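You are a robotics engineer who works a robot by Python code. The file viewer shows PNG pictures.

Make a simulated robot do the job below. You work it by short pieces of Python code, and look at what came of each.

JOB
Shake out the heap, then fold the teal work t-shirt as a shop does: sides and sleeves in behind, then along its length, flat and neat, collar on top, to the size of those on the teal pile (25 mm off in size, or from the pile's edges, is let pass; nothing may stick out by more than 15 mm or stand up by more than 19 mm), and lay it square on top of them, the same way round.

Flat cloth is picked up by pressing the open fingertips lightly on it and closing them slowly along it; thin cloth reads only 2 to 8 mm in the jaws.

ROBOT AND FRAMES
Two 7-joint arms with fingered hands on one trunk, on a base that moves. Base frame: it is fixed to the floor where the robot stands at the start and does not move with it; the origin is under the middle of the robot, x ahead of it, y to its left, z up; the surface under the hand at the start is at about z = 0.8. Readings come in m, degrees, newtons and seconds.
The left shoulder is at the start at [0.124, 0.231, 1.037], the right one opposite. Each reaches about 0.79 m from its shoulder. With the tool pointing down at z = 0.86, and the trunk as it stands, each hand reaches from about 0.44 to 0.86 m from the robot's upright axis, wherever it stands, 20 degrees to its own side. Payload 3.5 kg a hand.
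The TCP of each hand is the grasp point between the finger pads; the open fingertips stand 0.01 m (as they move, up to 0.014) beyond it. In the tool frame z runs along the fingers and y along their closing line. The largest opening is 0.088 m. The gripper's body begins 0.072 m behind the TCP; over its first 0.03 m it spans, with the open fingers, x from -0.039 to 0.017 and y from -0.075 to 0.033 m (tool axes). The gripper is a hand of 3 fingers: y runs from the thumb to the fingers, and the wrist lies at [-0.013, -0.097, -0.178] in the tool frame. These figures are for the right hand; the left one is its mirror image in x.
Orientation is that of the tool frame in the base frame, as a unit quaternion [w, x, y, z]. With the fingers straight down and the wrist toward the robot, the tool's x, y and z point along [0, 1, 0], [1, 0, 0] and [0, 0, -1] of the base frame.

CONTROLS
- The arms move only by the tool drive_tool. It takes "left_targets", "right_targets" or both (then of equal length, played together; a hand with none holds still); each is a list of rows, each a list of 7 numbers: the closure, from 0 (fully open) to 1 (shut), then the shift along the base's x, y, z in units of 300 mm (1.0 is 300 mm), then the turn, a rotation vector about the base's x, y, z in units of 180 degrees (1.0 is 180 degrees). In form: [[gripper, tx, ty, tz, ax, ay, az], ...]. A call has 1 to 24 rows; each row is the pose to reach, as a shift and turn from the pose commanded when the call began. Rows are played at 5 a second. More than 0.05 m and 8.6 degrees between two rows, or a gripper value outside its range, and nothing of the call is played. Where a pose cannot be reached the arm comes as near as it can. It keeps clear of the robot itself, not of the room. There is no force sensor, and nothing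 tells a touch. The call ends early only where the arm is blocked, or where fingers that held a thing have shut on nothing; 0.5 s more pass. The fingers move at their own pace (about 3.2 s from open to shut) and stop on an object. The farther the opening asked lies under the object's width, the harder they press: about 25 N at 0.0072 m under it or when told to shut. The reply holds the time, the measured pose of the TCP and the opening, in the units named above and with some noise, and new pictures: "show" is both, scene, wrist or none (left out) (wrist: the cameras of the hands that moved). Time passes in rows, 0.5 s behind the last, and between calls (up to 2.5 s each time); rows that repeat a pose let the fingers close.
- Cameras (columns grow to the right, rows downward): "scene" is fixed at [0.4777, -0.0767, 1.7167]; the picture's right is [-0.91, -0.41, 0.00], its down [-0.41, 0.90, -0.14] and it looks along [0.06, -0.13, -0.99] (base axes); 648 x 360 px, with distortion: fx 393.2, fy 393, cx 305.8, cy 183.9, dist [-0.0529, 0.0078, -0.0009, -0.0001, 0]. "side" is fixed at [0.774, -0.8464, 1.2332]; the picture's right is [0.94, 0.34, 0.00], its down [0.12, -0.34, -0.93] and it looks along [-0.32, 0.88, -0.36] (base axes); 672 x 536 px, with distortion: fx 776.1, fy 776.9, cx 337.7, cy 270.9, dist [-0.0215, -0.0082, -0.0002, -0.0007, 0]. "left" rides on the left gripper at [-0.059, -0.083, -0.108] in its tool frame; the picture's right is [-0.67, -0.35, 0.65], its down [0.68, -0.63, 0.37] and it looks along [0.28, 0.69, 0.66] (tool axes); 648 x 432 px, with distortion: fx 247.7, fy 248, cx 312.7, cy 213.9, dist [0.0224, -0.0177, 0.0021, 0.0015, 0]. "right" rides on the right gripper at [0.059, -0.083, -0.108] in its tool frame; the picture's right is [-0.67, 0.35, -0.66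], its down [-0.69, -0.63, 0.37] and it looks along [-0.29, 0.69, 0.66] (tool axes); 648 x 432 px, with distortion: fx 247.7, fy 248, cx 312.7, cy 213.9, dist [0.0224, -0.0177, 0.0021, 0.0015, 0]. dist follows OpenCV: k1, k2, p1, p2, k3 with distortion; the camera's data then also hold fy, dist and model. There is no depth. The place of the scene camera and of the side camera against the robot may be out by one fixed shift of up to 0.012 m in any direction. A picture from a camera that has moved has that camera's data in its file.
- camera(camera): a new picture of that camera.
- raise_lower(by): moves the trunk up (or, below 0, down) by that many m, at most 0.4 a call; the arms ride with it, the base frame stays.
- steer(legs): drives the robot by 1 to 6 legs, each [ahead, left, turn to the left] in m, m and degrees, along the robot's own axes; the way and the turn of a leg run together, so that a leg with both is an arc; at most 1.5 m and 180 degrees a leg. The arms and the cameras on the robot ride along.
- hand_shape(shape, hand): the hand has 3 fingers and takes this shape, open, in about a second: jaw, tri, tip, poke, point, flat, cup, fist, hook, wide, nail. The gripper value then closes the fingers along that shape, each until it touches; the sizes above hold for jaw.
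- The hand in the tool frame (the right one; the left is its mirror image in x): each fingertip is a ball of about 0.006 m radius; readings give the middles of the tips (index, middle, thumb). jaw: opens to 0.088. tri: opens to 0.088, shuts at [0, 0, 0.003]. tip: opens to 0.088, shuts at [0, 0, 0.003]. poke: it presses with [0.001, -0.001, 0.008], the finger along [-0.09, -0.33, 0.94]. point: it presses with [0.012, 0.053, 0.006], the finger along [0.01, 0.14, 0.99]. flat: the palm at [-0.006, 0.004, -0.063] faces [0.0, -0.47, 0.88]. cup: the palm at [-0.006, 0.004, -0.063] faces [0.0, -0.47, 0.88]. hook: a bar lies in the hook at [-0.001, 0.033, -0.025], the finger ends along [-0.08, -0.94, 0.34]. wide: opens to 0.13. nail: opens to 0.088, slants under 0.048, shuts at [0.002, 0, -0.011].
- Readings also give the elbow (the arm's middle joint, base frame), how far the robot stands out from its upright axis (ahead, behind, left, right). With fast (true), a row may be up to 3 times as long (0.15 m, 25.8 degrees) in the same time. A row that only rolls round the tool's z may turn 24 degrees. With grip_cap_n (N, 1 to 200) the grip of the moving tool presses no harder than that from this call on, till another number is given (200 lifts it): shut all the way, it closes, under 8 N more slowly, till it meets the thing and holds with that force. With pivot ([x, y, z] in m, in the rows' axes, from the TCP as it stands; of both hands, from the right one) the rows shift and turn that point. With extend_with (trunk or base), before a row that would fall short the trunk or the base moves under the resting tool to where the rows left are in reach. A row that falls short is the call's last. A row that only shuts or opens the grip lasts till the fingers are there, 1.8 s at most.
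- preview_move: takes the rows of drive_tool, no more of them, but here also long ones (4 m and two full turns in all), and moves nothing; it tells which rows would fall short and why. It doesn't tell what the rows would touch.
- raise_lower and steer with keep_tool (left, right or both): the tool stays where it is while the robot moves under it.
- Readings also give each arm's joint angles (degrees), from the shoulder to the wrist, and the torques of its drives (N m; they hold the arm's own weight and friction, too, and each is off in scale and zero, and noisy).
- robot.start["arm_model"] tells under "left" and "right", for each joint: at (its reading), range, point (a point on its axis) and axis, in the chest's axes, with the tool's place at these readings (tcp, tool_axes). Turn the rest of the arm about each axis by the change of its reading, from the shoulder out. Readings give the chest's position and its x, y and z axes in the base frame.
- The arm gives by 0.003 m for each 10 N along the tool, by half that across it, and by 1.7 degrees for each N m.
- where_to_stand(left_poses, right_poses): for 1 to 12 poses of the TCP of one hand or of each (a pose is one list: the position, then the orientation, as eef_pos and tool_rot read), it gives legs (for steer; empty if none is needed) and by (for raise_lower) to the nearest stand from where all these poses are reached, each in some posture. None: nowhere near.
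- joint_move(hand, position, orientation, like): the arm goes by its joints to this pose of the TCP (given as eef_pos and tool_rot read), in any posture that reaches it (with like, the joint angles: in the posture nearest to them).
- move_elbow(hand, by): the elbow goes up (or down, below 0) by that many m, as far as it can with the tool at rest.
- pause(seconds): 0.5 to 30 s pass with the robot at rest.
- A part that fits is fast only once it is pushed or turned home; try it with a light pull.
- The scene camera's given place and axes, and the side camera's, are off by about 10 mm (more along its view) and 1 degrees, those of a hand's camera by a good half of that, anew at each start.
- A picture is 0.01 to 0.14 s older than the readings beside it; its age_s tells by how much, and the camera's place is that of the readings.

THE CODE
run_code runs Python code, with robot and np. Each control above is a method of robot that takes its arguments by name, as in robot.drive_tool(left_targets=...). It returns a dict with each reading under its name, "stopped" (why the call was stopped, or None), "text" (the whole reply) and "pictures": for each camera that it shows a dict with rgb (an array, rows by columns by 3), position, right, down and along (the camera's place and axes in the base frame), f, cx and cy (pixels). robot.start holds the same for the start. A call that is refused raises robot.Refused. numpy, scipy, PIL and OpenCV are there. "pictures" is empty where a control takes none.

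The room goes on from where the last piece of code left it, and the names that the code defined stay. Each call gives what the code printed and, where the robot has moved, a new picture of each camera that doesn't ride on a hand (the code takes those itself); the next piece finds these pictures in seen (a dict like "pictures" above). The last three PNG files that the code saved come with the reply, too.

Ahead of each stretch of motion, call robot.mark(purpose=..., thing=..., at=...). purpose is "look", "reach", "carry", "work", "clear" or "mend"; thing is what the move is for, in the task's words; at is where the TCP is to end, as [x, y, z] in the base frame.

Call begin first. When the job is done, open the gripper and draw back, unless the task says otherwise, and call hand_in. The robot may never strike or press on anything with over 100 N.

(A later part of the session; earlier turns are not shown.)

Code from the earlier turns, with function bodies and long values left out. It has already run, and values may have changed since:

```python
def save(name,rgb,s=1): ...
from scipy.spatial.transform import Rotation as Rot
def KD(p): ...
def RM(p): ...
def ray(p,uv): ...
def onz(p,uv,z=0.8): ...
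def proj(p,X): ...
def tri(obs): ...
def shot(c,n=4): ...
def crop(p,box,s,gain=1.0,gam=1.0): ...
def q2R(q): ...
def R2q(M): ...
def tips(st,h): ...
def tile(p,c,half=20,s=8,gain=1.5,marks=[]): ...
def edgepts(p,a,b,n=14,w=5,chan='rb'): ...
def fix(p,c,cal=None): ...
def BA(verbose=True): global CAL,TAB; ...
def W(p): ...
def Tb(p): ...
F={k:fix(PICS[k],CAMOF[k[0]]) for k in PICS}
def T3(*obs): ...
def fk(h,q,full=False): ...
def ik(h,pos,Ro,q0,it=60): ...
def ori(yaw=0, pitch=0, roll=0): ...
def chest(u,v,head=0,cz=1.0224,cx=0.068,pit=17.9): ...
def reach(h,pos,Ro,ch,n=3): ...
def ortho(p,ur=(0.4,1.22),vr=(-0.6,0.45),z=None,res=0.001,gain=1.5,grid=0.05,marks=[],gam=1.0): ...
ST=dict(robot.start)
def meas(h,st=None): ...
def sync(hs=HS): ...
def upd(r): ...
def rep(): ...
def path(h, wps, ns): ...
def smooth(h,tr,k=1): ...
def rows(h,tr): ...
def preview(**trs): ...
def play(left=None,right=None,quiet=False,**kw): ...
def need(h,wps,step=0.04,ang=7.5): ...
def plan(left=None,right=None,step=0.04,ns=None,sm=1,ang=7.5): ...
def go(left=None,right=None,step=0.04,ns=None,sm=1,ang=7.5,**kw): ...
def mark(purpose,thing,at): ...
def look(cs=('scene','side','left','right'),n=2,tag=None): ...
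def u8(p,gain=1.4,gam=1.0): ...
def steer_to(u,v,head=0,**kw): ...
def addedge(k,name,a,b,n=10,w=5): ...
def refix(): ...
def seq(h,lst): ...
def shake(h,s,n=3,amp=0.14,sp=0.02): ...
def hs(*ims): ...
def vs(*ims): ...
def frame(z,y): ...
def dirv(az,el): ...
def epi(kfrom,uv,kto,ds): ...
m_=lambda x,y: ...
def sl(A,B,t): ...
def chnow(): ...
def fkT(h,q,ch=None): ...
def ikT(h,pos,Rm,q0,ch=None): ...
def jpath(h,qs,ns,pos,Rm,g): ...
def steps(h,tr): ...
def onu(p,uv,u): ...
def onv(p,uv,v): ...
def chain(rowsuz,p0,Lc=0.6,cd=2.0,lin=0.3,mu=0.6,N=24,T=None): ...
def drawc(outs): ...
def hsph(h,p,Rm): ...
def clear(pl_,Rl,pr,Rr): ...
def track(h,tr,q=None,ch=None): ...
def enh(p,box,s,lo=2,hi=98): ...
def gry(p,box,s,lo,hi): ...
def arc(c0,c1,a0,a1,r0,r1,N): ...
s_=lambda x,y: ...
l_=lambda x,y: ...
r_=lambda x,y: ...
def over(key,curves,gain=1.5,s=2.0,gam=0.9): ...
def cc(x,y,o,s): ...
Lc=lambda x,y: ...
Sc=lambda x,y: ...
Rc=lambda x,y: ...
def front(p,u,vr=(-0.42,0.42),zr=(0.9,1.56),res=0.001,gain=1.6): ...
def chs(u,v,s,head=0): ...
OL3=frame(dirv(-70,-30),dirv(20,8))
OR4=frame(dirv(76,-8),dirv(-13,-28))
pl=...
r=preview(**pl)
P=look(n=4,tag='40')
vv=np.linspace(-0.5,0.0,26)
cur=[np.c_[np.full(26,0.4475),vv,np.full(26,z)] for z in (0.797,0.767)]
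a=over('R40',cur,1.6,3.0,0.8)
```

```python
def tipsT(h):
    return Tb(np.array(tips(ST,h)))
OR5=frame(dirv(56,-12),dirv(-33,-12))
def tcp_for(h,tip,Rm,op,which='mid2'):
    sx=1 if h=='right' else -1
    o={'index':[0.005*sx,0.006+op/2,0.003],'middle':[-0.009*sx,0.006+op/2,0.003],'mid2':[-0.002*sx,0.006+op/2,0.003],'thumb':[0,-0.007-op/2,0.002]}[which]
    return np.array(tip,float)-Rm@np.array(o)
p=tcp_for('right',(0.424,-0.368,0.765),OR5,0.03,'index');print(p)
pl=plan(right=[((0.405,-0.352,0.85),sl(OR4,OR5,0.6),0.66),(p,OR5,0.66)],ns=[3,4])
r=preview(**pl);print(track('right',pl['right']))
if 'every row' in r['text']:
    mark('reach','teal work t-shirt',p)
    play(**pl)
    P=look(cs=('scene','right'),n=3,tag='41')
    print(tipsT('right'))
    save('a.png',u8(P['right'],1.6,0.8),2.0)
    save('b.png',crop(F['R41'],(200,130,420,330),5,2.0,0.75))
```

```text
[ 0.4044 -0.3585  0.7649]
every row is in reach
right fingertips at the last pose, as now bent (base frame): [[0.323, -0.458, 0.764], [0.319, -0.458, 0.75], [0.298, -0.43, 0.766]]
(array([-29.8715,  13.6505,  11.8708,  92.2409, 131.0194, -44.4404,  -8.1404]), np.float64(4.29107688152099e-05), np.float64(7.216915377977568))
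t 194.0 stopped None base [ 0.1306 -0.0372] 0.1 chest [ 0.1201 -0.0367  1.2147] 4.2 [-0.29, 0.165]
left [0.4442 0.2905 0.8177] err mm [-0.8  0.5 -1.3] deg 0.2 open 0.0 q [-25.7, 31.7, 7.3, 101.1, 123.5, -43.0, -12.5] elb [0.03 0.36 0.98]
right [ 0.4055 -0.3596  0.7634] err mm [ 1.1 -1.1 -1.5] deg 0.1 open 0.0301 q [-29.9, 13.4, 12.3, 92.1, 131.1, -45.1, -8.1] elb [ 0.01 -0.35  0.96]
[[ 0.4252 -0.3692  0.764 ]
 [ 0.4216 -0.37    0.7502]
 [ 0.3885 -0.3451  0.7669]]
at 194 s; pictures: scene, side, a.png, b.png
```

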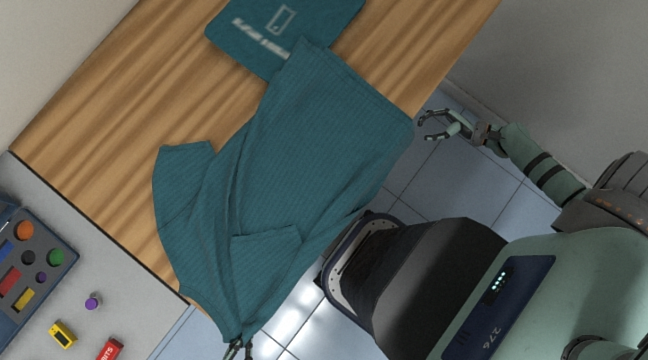

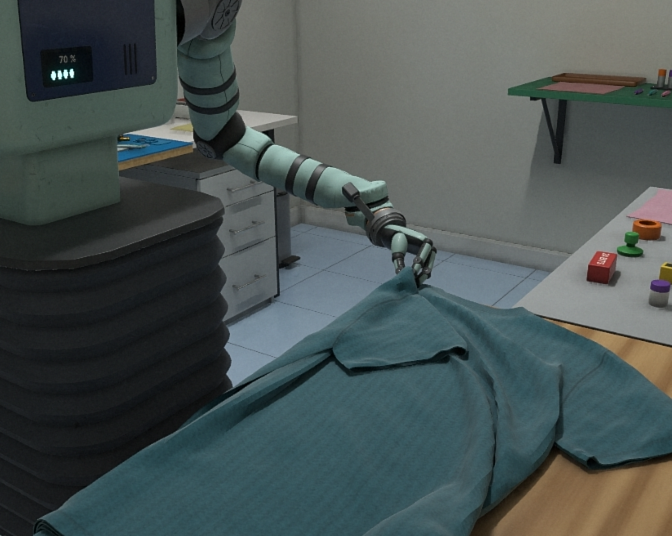

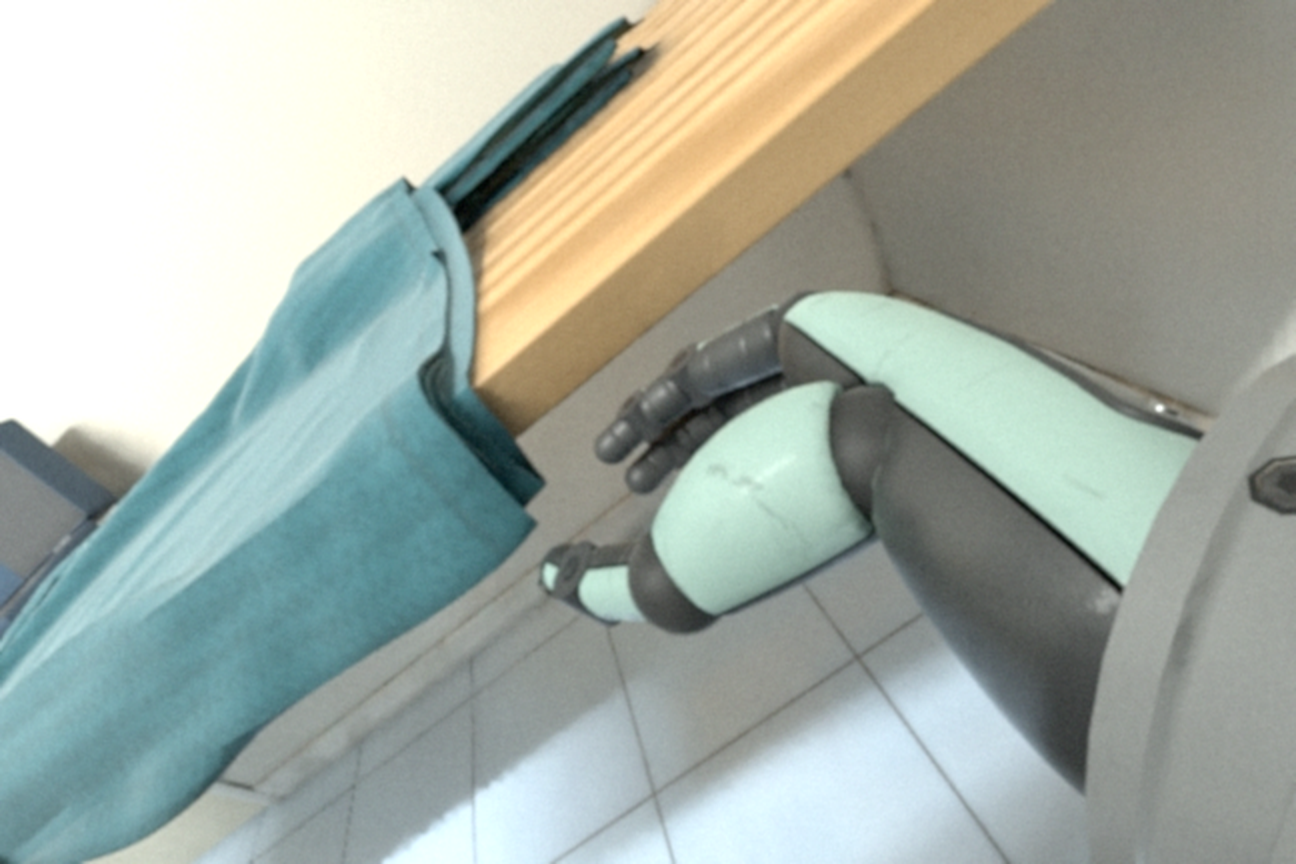

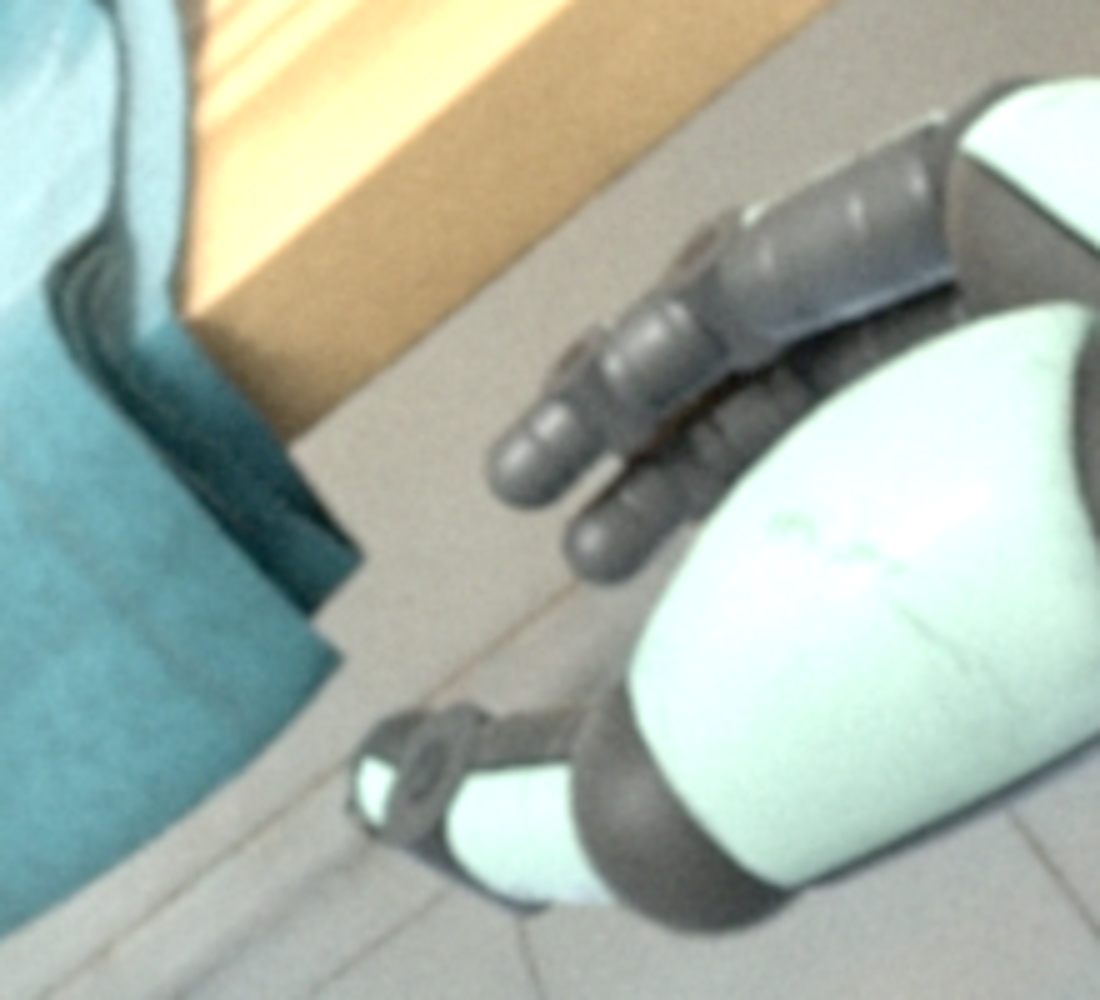

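```python
c1=lambda x,y:('R41',cc(x,y,(200,130),5)); c0=lambda x,y:('R40',cc(x,y,(370,270),12))
print('outer',T3(c1(343,660),c0(627,675)))
print('inner',T3(c1(365,556),c0(636,428)))
print('index',onu(F['R41'],[cc(530,465,(200,130),5)],0.4252),'thumb',onu(F['R41'],[cc(395,765,(200,130),5)],0.3885))
print('table edge top',onu(F['R41'],[cc(190,320,(200,130),5),cc(570,0,(200,130),5)],0.4475),'bottom',onu(F['R41'],[cc(290,445,(200,130),5),cc(830,0,(200,130),5)],0.4475))
save('a.png',hs(crop(F['R41'],(195,160,285,275),9,2.6,0.7),crop(F['R41'],(195,0,335,125),6,2.0,0.7)))
```

```text
outer (array([ 0.4223, -0.3352,  0.76  ]), [[-1.5, 1.1], [1.3, -0.8]])
inner (array([ 0.4347, -0.3427,  0.7619]), [[-1.5, 1.1], [1.4, -0.8]])
index [[ 0.4252 -0.3703  0.7632]] thumb [[ 0.3885 -0.3476  0.7708]]
table edge top [[ 0.4475 -0.3484  0.7971]
 [ 0.4475 -0.409   0.7964]] bottom [[ 0.4475 -0.3444  0.775 ]
 [ 0.4475 -0.4349  0.7746]]
at 194 s; pictures: a.png
```

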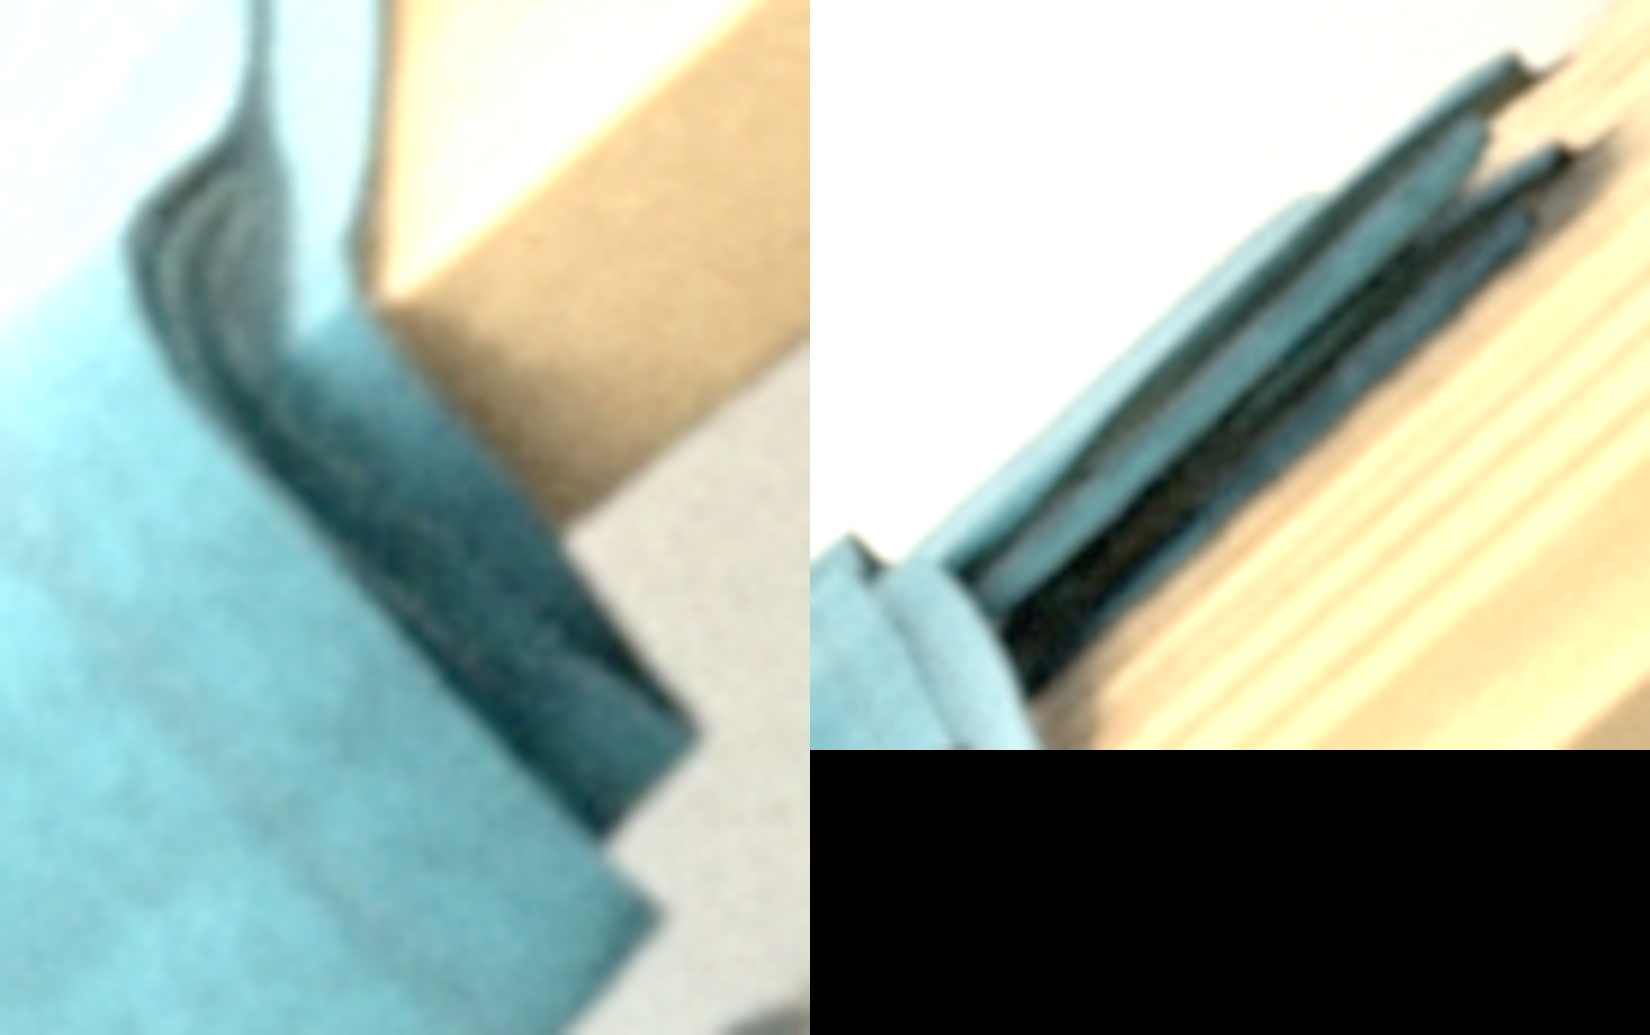

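```python
f=lambda t:tcp_for('right',np.array(t)-[0.0011,-0.0011,-0.0012],OR5,0.03,'index')
pl=plan(right=[(f((0.428,-0.352,0.747)),None,None),(f((0.4275,-0.321,0.747)),None,None),(f((0.4265,-0.32,0.762)),None,None),(f((0.426,-0.32,0.773)),None,None)],ns=[1,2,2,1],sm=0)
r=preview(**pl)
if 'every row' in r['text']:
    play(**pl)
    P=look(cs=('scene','right'),n=3,tag='42')
    print(tipsT('right'))
    save('a.png',crop(F['R42'],(200,130,420,330),5,2.2,0.7))
    save('b.png',crop(F['S42'],(385,90,465,160),10,2.4,0.8))
```

```text
every row is in reach
right fingertips at the last pose, as now bent (base frame): [[0.338, -0.412, 0.772], [0.334, -0.412, 0.759], [0.308, -0.381, 0.776]]
t 195.7 stopped None base [ 0.1306 -0.0372] 0.2 chest [ 0.12   -0.0365  1.2151] 4.1 [-0.29, 0.165]
left [0.4442 0.2907 0.8176] err mm [-0.8  0.7 -1.4] deg 0.3 open 0.0 q [-25.6, 31.6, 7.3, 101.0, 123.5, -43.1, -12.6] elb [0.03 0.36 0.98]
right [ 0.4063 -0.31    0.7728] err mm [ 1.  -0.7 -1.3] deg 0.2 open 0.0301 q [-33.1, 12.5, 4.6, 99.1, 127.6, -35.3, -11.3] elb [-0.01 -0.33  0.97]
[[ 0.426  -0.3197  0.7734]
 [ 0.4224 -0.3205  0.7596]
 [ 0.3893 -0.2956  0.7763]]
at 196 s; pictures: scene, side, a.png, b.png
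```

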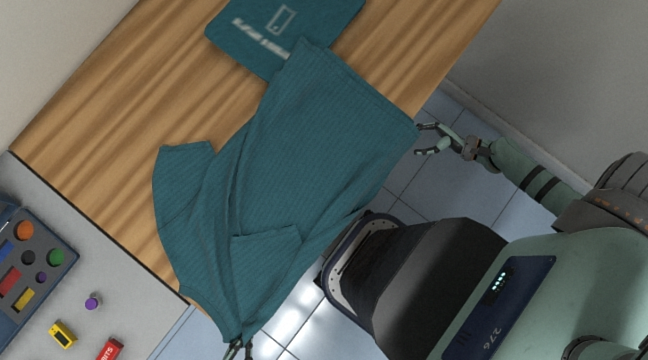

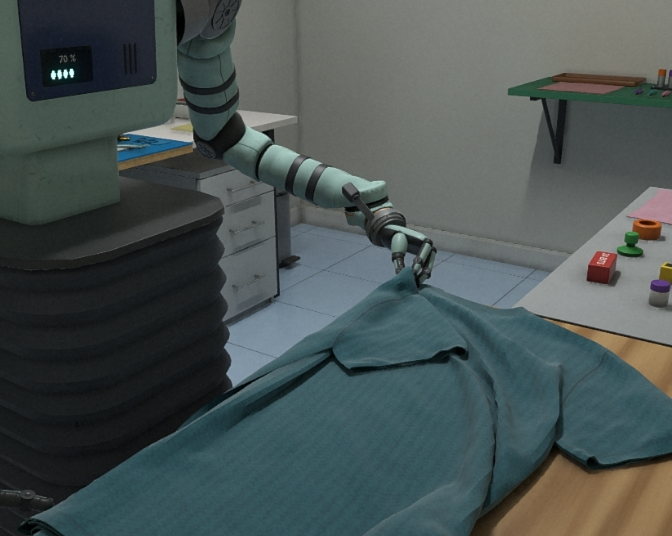

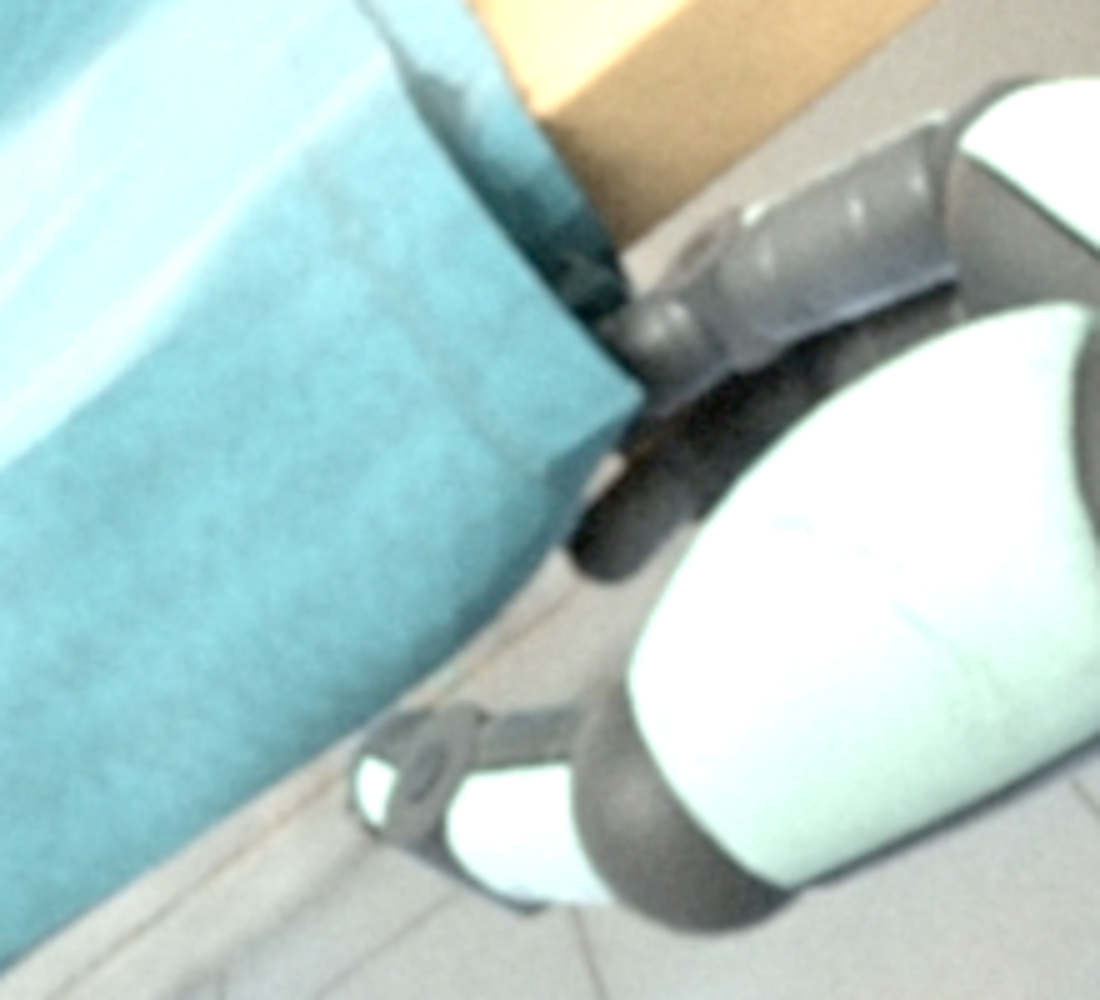

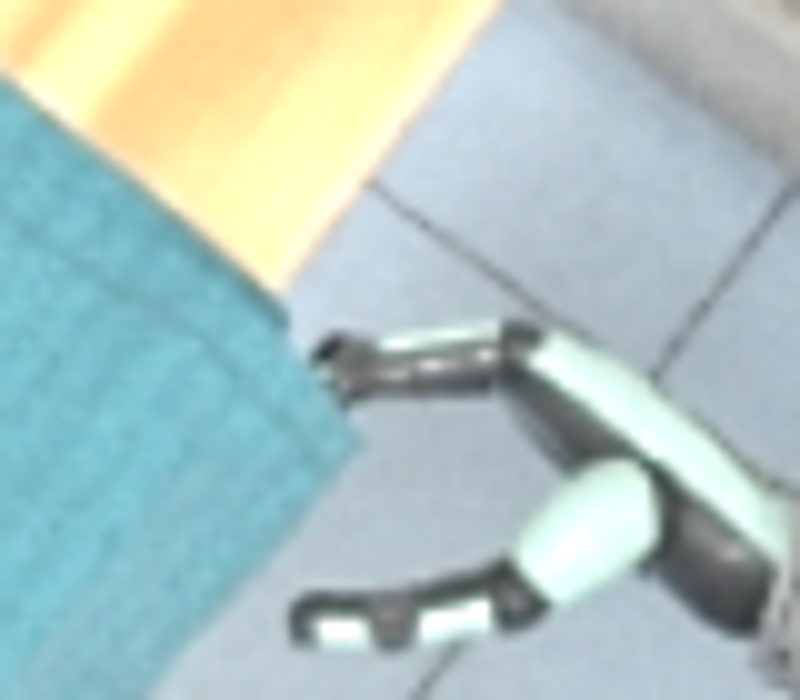

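```python
c2=lambda x,y:('R42',cc(x,y,(200,130),5)); s2=lambda x,y:('S42',cc(x,y,(385,90),10))
print('outer',T3(c2(645,393),s2(360,440)))
print('inner',T3(c2(630,298),s2(288,320)))
for nm,uv in (('outer',(645,393)),('inner',(630,298)),('o2',(548,480)),('o3',(480,625))):
    print(nm,[onv(F['R42'],[cc(*uv,(200,130),5)],v).round(4).tolist() for v in ((-0.345,-0.34,-0.335) if nm in('outer','inner') else (-0.325,-0.31,-0.295))])
print('thumb',T3(c2(395,765),s2(315,622)))
print('R cam',Tb(F['R42']['position']))
save('a.png',crop(F['R42'],(270,130,350,250),9,2.4,0.7))
```

```text
outer (array([ 0.4083, -0.3374,  0.7821]), [[-1.2, 2.6], [0.2, -0.6]])
inner (array([ 0.4383, -0.3471,  0.7772]), [[3.1, -6.7], [-0.8, 1.7]])
outer [[[0.3279, -0.345, 0.8398]], [[0.3923, -0.34, 0.7943]], [[0.4567, -0.335, 0.7487]]]
inner [[[0.3692, -0.345, 0.8169]], [[0.5392, -0.34, 0.7131]], [[0.7092, -0.335, 0.6093]]]
o2 [[[0.4079, -0.325, 0.7823]], [[0.4797, -0.31, 0.7308]], [[0.5516, -0.295, 0.6794]]]
o3 [[[0.3617, -0.325, 0.8099]], [[0.402, -0.31, 0.7773]], [[0.4423, -0.295, 0.7447]]]
thumb (array([ 0.391 , -0.2951,  0.7774]), [[-1.4, 4.1], [-0.0, -0.9]])
R cam [ 0.3027 -0.347   0.8576]
at 196 s; pictures: a.png
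```

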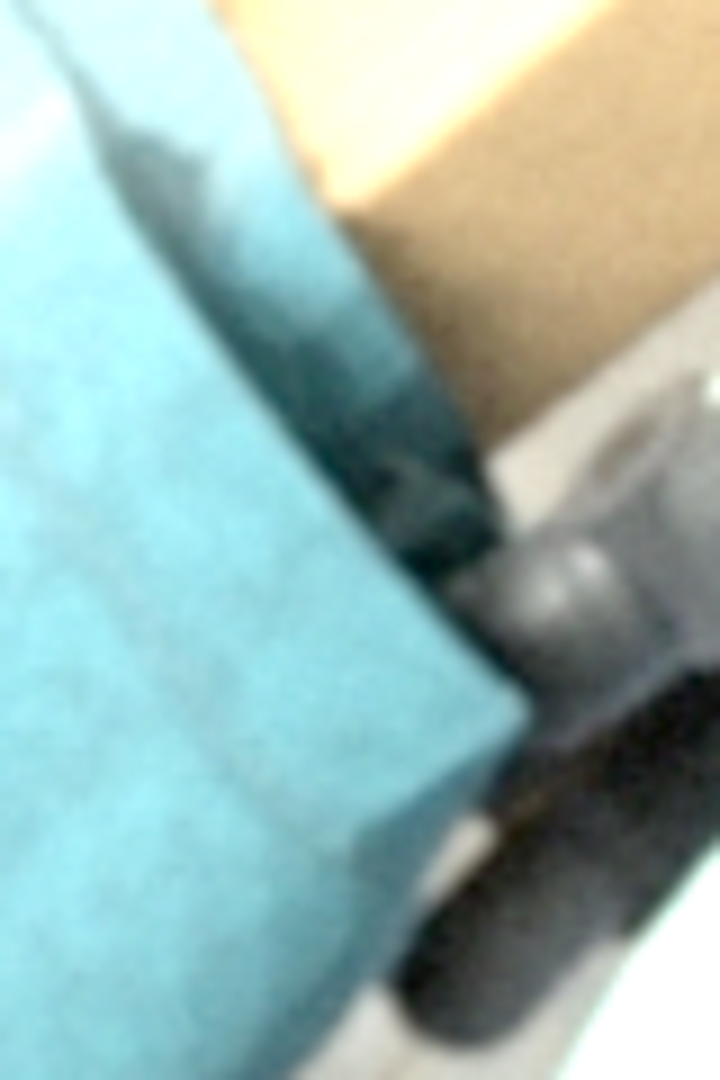

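```python
OR6=frame(dirv(60,-14),dirv(-24,-40))
g=lambda t,Rm,op:tcp_for('right',np.array(t)-[0.001,-0.0008,-0.0012],Rm,op,'index')
pl=plan(right=[(g((0.4275,-0.318,0.784),OR6,0.03),OR6,None),(g((0.428,-0.318,0.790),OR6,0.0),OR6,1),(None,None,1)],ns=[4,6,1],sm=0)
r=preview(**pl)
if 'every row' in r['text']:
    play(**pl)
    P=look(cs=('scene','right'),n=3,tag='43')
    print(tipsT('right'))
    save('a.png',crop(F['R43'],(200,130,420,330),5,2.0,0.7))
    save('b.png',crop(F['S43'],(385,90,465,160),10,2.4,0.8))
```

```text
every row is in reach
right fingertips at the last pose, as now bent (base frame): [[0.347, -0.421, 0.78], [0.339, -0.417, 0.77], [0.323, -0.392, 0.803]]
t 198.3 stopped None base [ 0.1307 -0.0373] 0.1 chest [ 0.1203 -0.0371  1.2151] 4.2 [-0.29, 0.165]
left [0.4444 0.2904 0.8177] err mm [-0.6  0.4 -1.3] deg 0.3 open 0.0 q [-25.6, 31.6, 7.3, 101.0, 123.5, -43.1, -12.6] elb [0.03 0.36 0.98]
right [ 0.4195 -0.3173  0.7899] err mm [ 0.7 -1.4 -1.8] deg 0.2 open 0.0 q [-22.9, 59.9, -30.6, 111.7, 118.7, 8.7, 29.7] elb [ 0.08 -0.53  1.06]
[[ 0.4269 -0.3164  0.7905]
 [ 0.4169 -0.3129  0.7805]
 [ 0.4151 -0.3096  0.7945]]
at 199 s; pictures: scene, side, a.png, b.png
```

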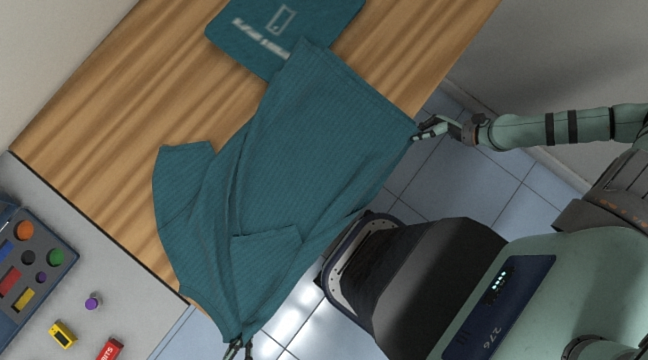

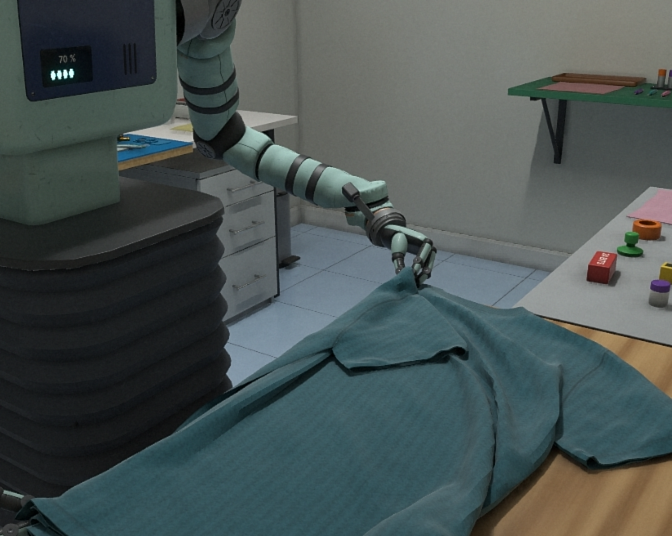

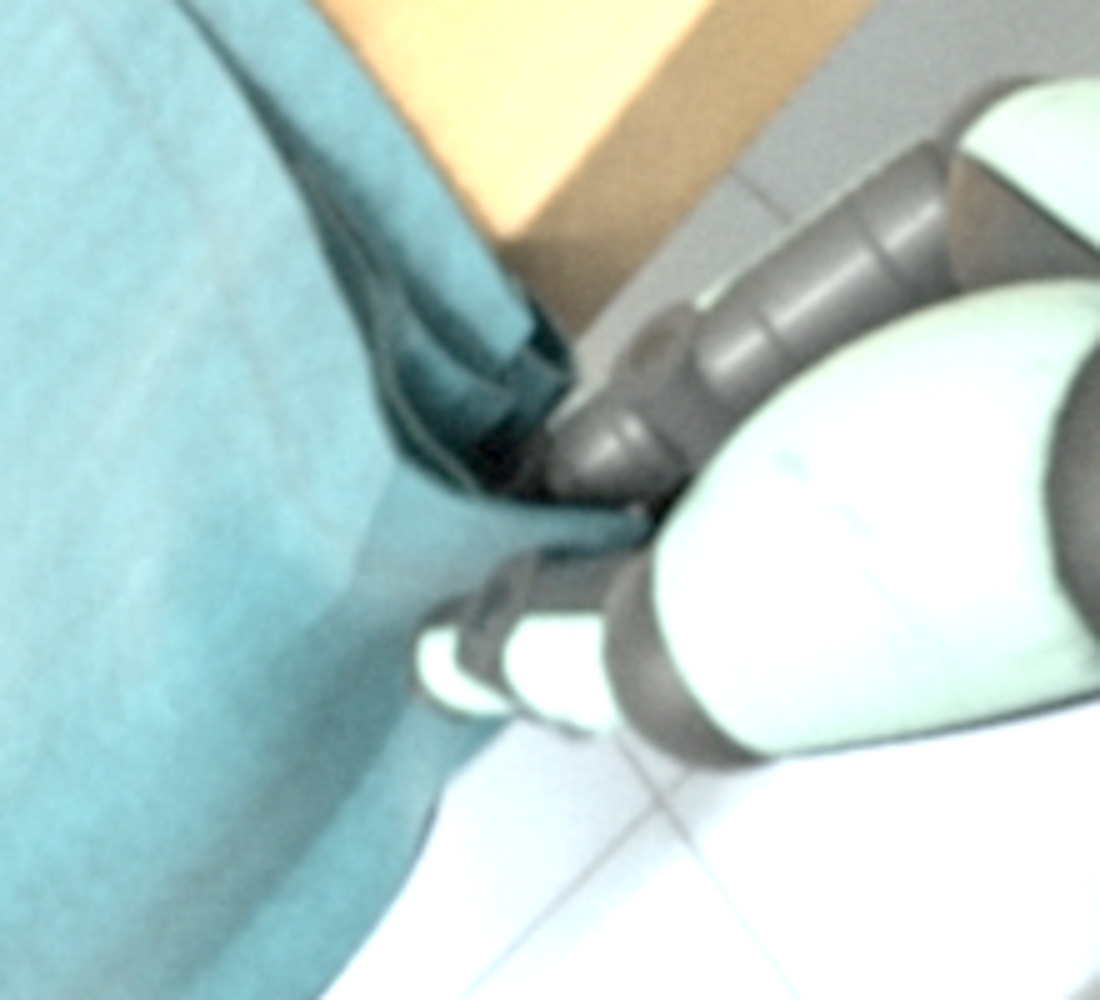

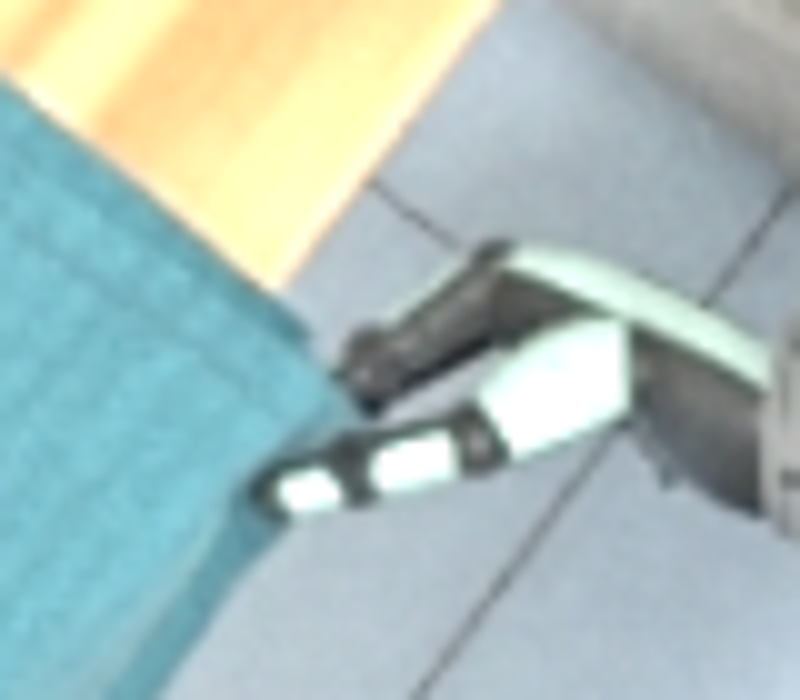

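```python
def fr_roll(az,el,roll):
    # fingers along (az,el); roll 0: thumb->fingers level (to the right of the fingers' way for az>0), 90: thumb on top
    z=dirv(az,el);y0=np.cross(z,[0,0,1.]);y0/=np.linalg.norm(y0)
    if az<0: y0=-y0
    dn=np.cross(z,y0);dn*=-np.sign(dn[2])
    return frame(z,y0*np.cos(np.radians(roll))+dn*np.sin(np.radians(roll)))
print(np.degrees(Rot.from_matrix(fr_roll(60,-14,41)@OR6.T).magnitude()))
OR7=fr_roll(78,-20,100)
pl=plan(right=[((0.413,-0.319,0.835),sl(OR6,OR7,0.3),1),((0.445,-0.321,0.878),sl(OR6,OR7,0.6),1),((0.495,-0.323,0.878),sl(OR6,OR7,0.85),1),((0.53,-0.324,0.845),OR7,1)],ns=[3,3,3,3])
r=preview(**pl);print(track('right',pl['right']),steps('right',pl['right']))
if 'every row' in r['text']:
    mark('work','teal work t-shirt',(0.53,-0.324,0.845))
    play(**pl)
    P=look(n=2,tag='44')
    save('a.png',ortho(P['scene'],ur=(0.33,0.95),vr=(-0.5,0.40),res=0.0007,gain=1.8))
    save('b.png',hs(u8(P['right'],1.5,0.85),u8(P['left'],1.6,0.85)),1.3)
    save('c.png',crop(F['D44'],(0,250,560,536),2.8,2.4,0.8))
```

```text
2.5774068878702754
every row is in reach
right fingertips at the last pose, as now bent (base frame): [[0.444, -0.443, 0.837], [0.432, -0.435, 0.845], [0.442, -0.439, 0.847]]
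(array([  72.6347,   76.1521, -115.3757,   94.6785,  161.    ,  -37.3633,   98.8516]), np.float64(0.000296290423177647), np.float64(31.770191219169043)) (np.float64(0.017879224442538613), np.float64(5.891211102439429))
t 203.3 stopped None base [ 0.1306 -0.0372] 0.1 chest [ 0.1216 -0.0371  1.2151] 4.2 [-0.29, 0.165]
left [0.4451 0.2904 0.8175] err mm [ 0.1  0.4 -1.5] deg 0.3 open 0.0 q [-25.7, 31.6, 7.3, 101.1, 123.5, -43.1, -12.6] elb [0.03 0.36 0.98]
right [ 0.5315 -0.3252  0.8436] err mm [ 1.5 -1.2 -1.4] deg 0.3 open 0.0 q [76.0, 75.6, -120.4, 95.3, 165.0, -35.7, 94.7] elb [ 0.35 -0.52  1.23]
at 205 s; pictures: scene, side, a.png, b.png, c.png
```

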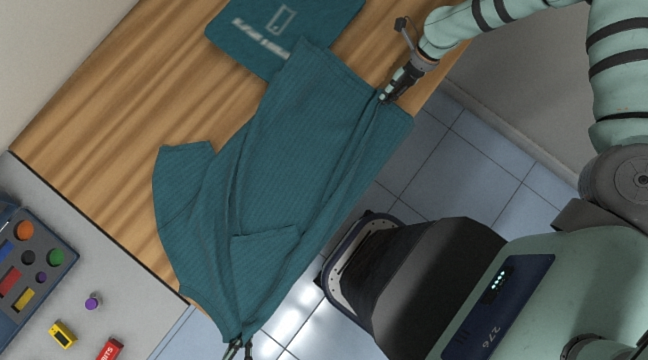

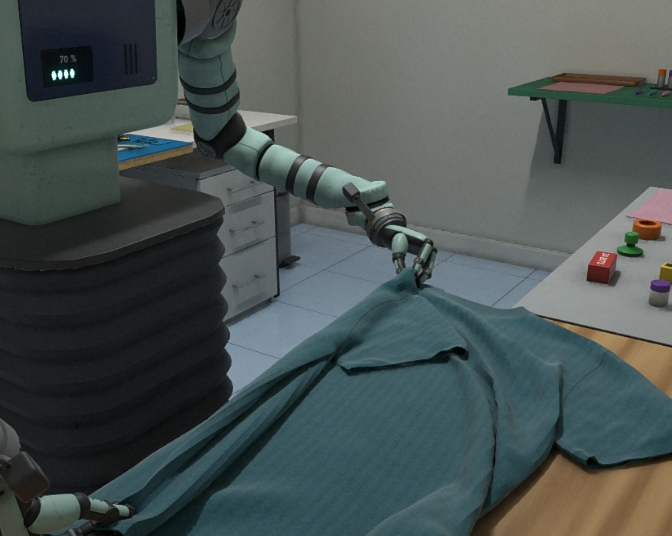

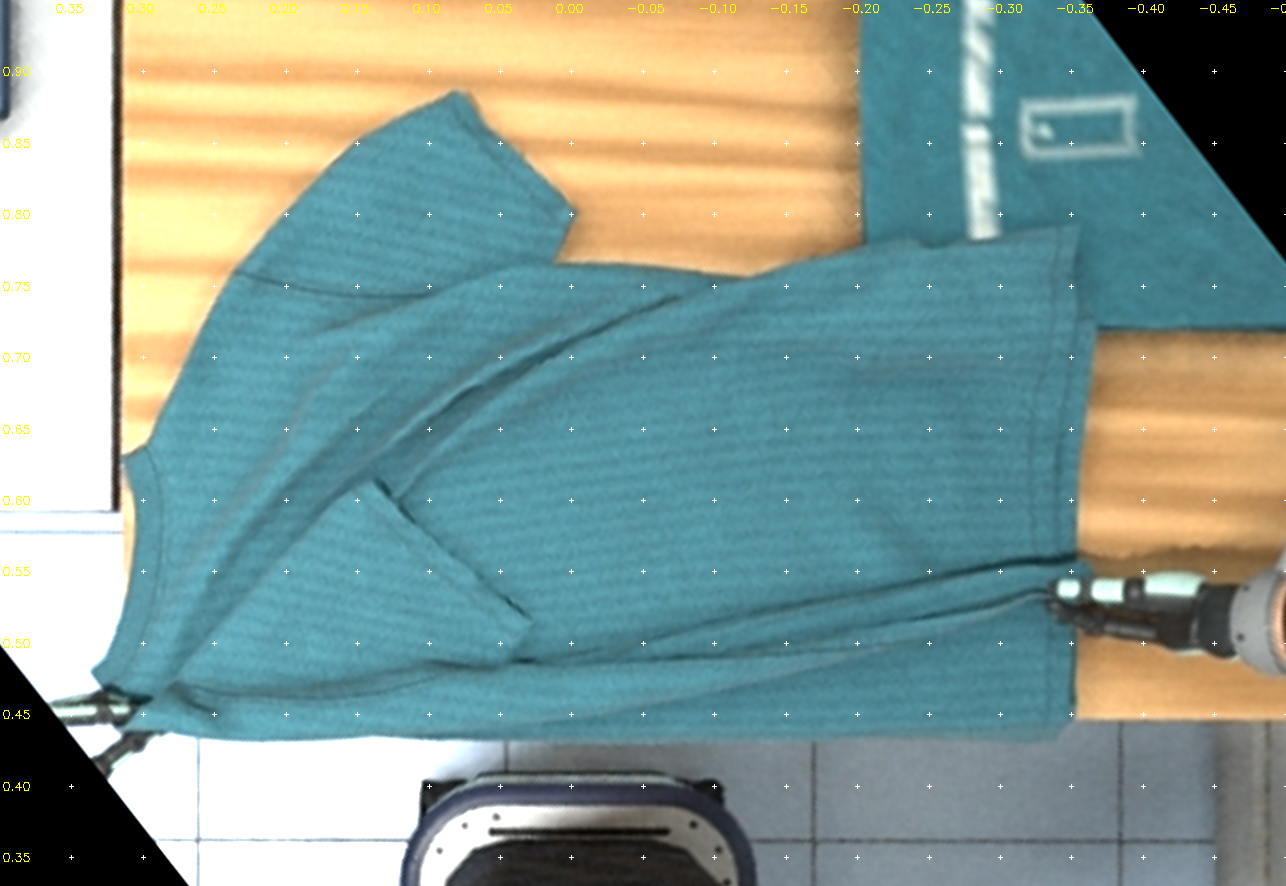

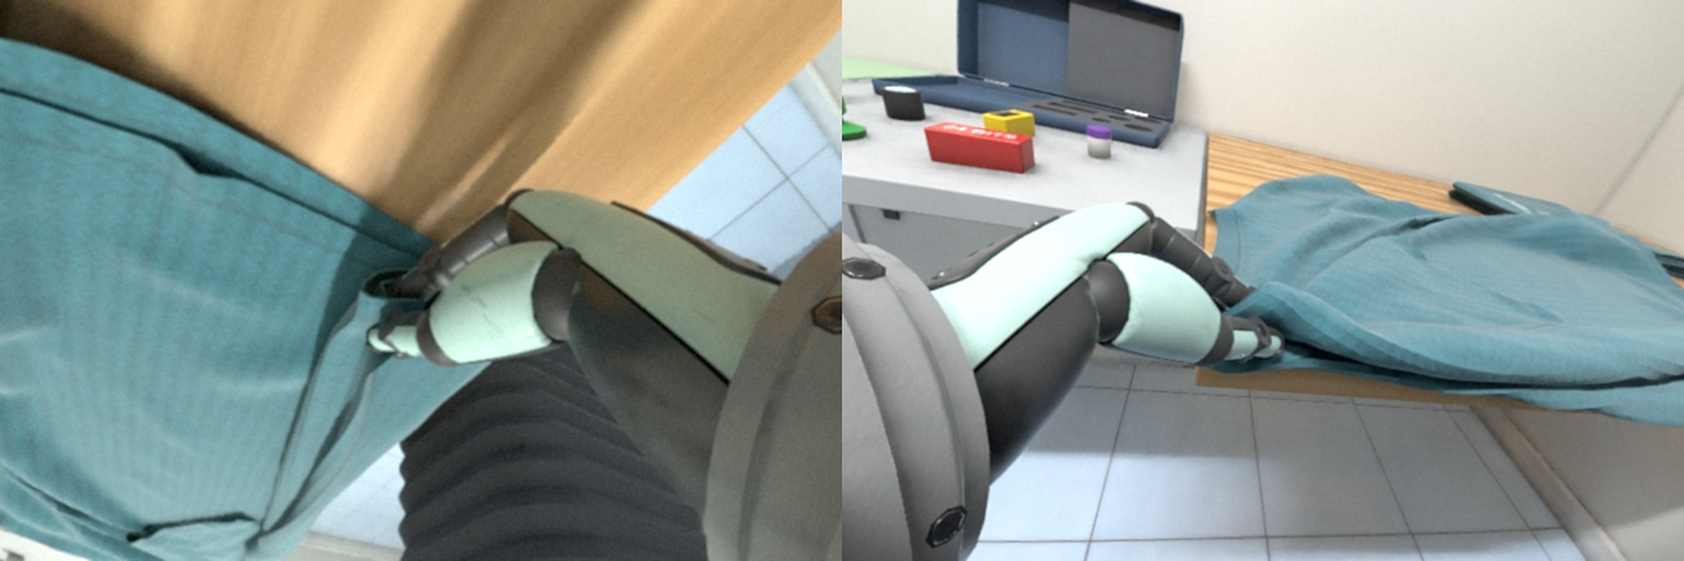

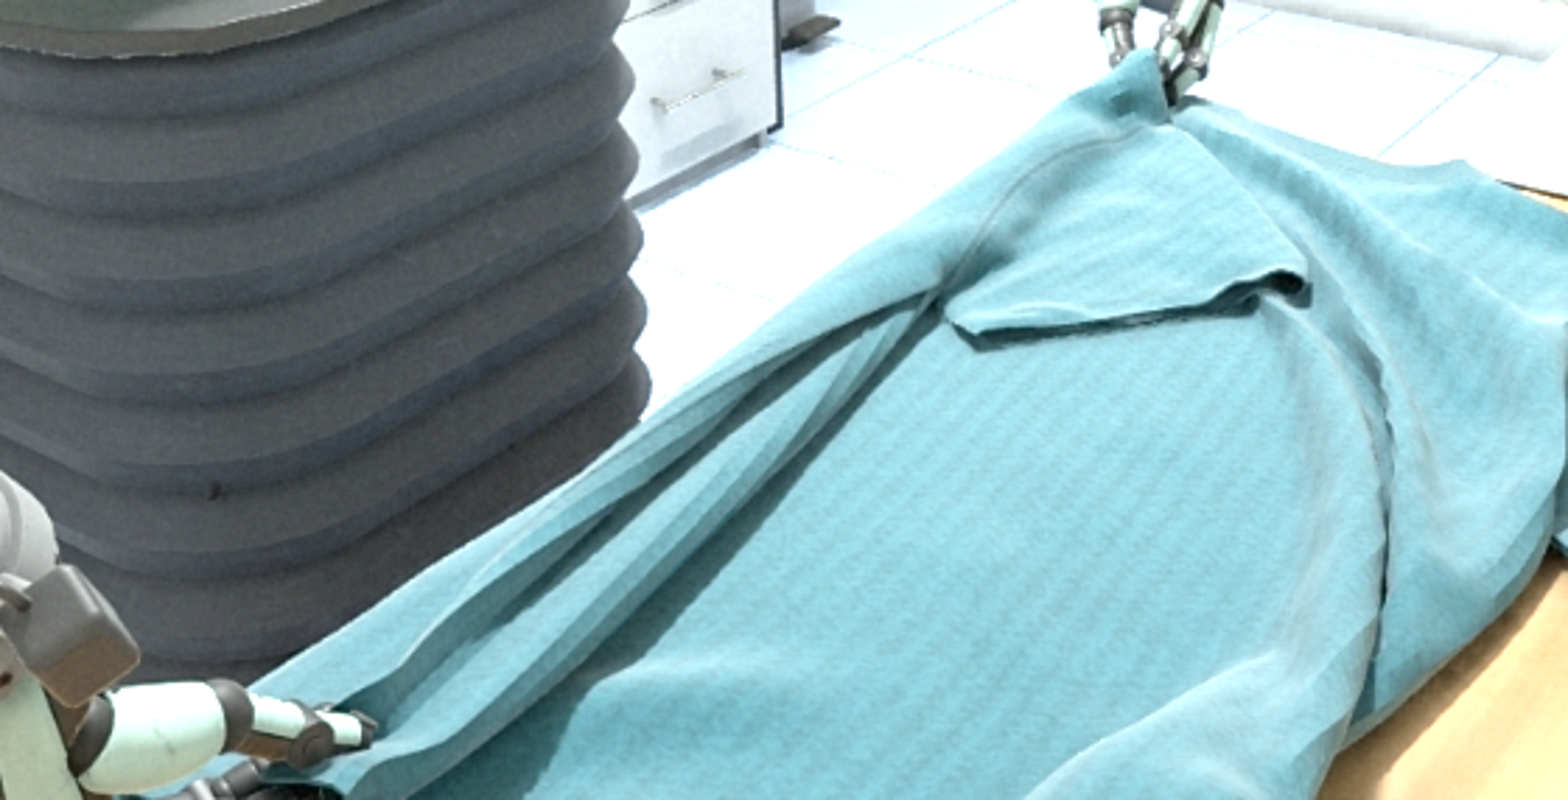

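```python
OR8=fr_roll(76,-22,92)
pl=plan(right=[((0.556,-0.327,0.838),OR8,1)],left=[((0.436,0.287,0.816),OL3,1)],ns=[3])
r=preview(**pl)
ok='every row' in r['text']
if ok:
    mark('work','teal work t-shirt',(0.556,-0.327,0.838))
    play(**pl,quiet=True)
    pl=plan(right=[((0.560,-0.327,0.842),None,0.74),((0.578,-0.345,0.846),None,None),((0.59,-0.38,0.865),fr_roll(70,-28,70),None)],
            left=[((0.434,0.287,0.818),None,0.74),((0.434,0.312,0.822),None,None),((0.44,0.345,0.85),None,None)],ns=[4,2,3],sm=0)
    r=preview(**pl)
    if 'every row' in r['text']:
        mark('clear','teal work t-shirt',(0.59,-0.38,0.865))
        play(**pl)
    P=look(n=2,tag='45')
    save('a.png',ortho(P['scene'],ur=(0.33,0.95),vr=(-0.5,0.40),res=0.0007,gain=1.8))
    save('b.png',hs(u8(P['right'],1.5,0.85),u8(P['left'],1.6,0.85)),1.3)
    save('c.png',crop(F['D45'],(0,250,672,536),2.4,2.4,0.8))
```

```text
every row is in reach
left fingertips at the last pose, as now bent (base frame): [[0.496, 0.168, 0.818], [0.492, 0.176, 0.803], [0.487, 0.17, 0.812]]
right fingertips at the last pose, as now bent (base frame): [[0.469, -0.453, 0.83], [0.457, -0.444, 0.837], [0.467, -0.448, 0.84]]
every row is in reach
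left fingertips at the last pose, as now bent (base frame): [[0.514, 0.223, 0.852], [0.51, 0.231, 0.837], [0.504, 0.225, 0.846]]
right fingertips at the last pose, as now bent (base frame): [[0.491, -0.513, 0.859], [0.477, -0.504, 0.861], [0.486, -0.507, 0.867]]
t 212.4 stopped None base [ 0.1306 -0.0372] 0.1 chest [ 0.122  -0.037   1.2142] 4.3 [-0.29, 0.165]
left [0.4405 0.3443 0.8477] err mm [ 0.5 -0.7 -2.3] deg 0.2 open 0.0218 q [-27.0, 37.4, 13.7, 99.5, 131.7, -49.2, -10.2] elb [0.03 0.39 1.  ]
right [ 0.5907 -0.3812  0.8629] err mm [ 0.7 -1.2 -2.1] deg 0.2 open 0.0216 q [66.6, 82.9, -103.0, 97.2, 120.5, -21.5, 108.1] elb [ 0.32 -0.54  1.23]
at 212 s; pictures: scene, side, a.png, b.png, c.png
```

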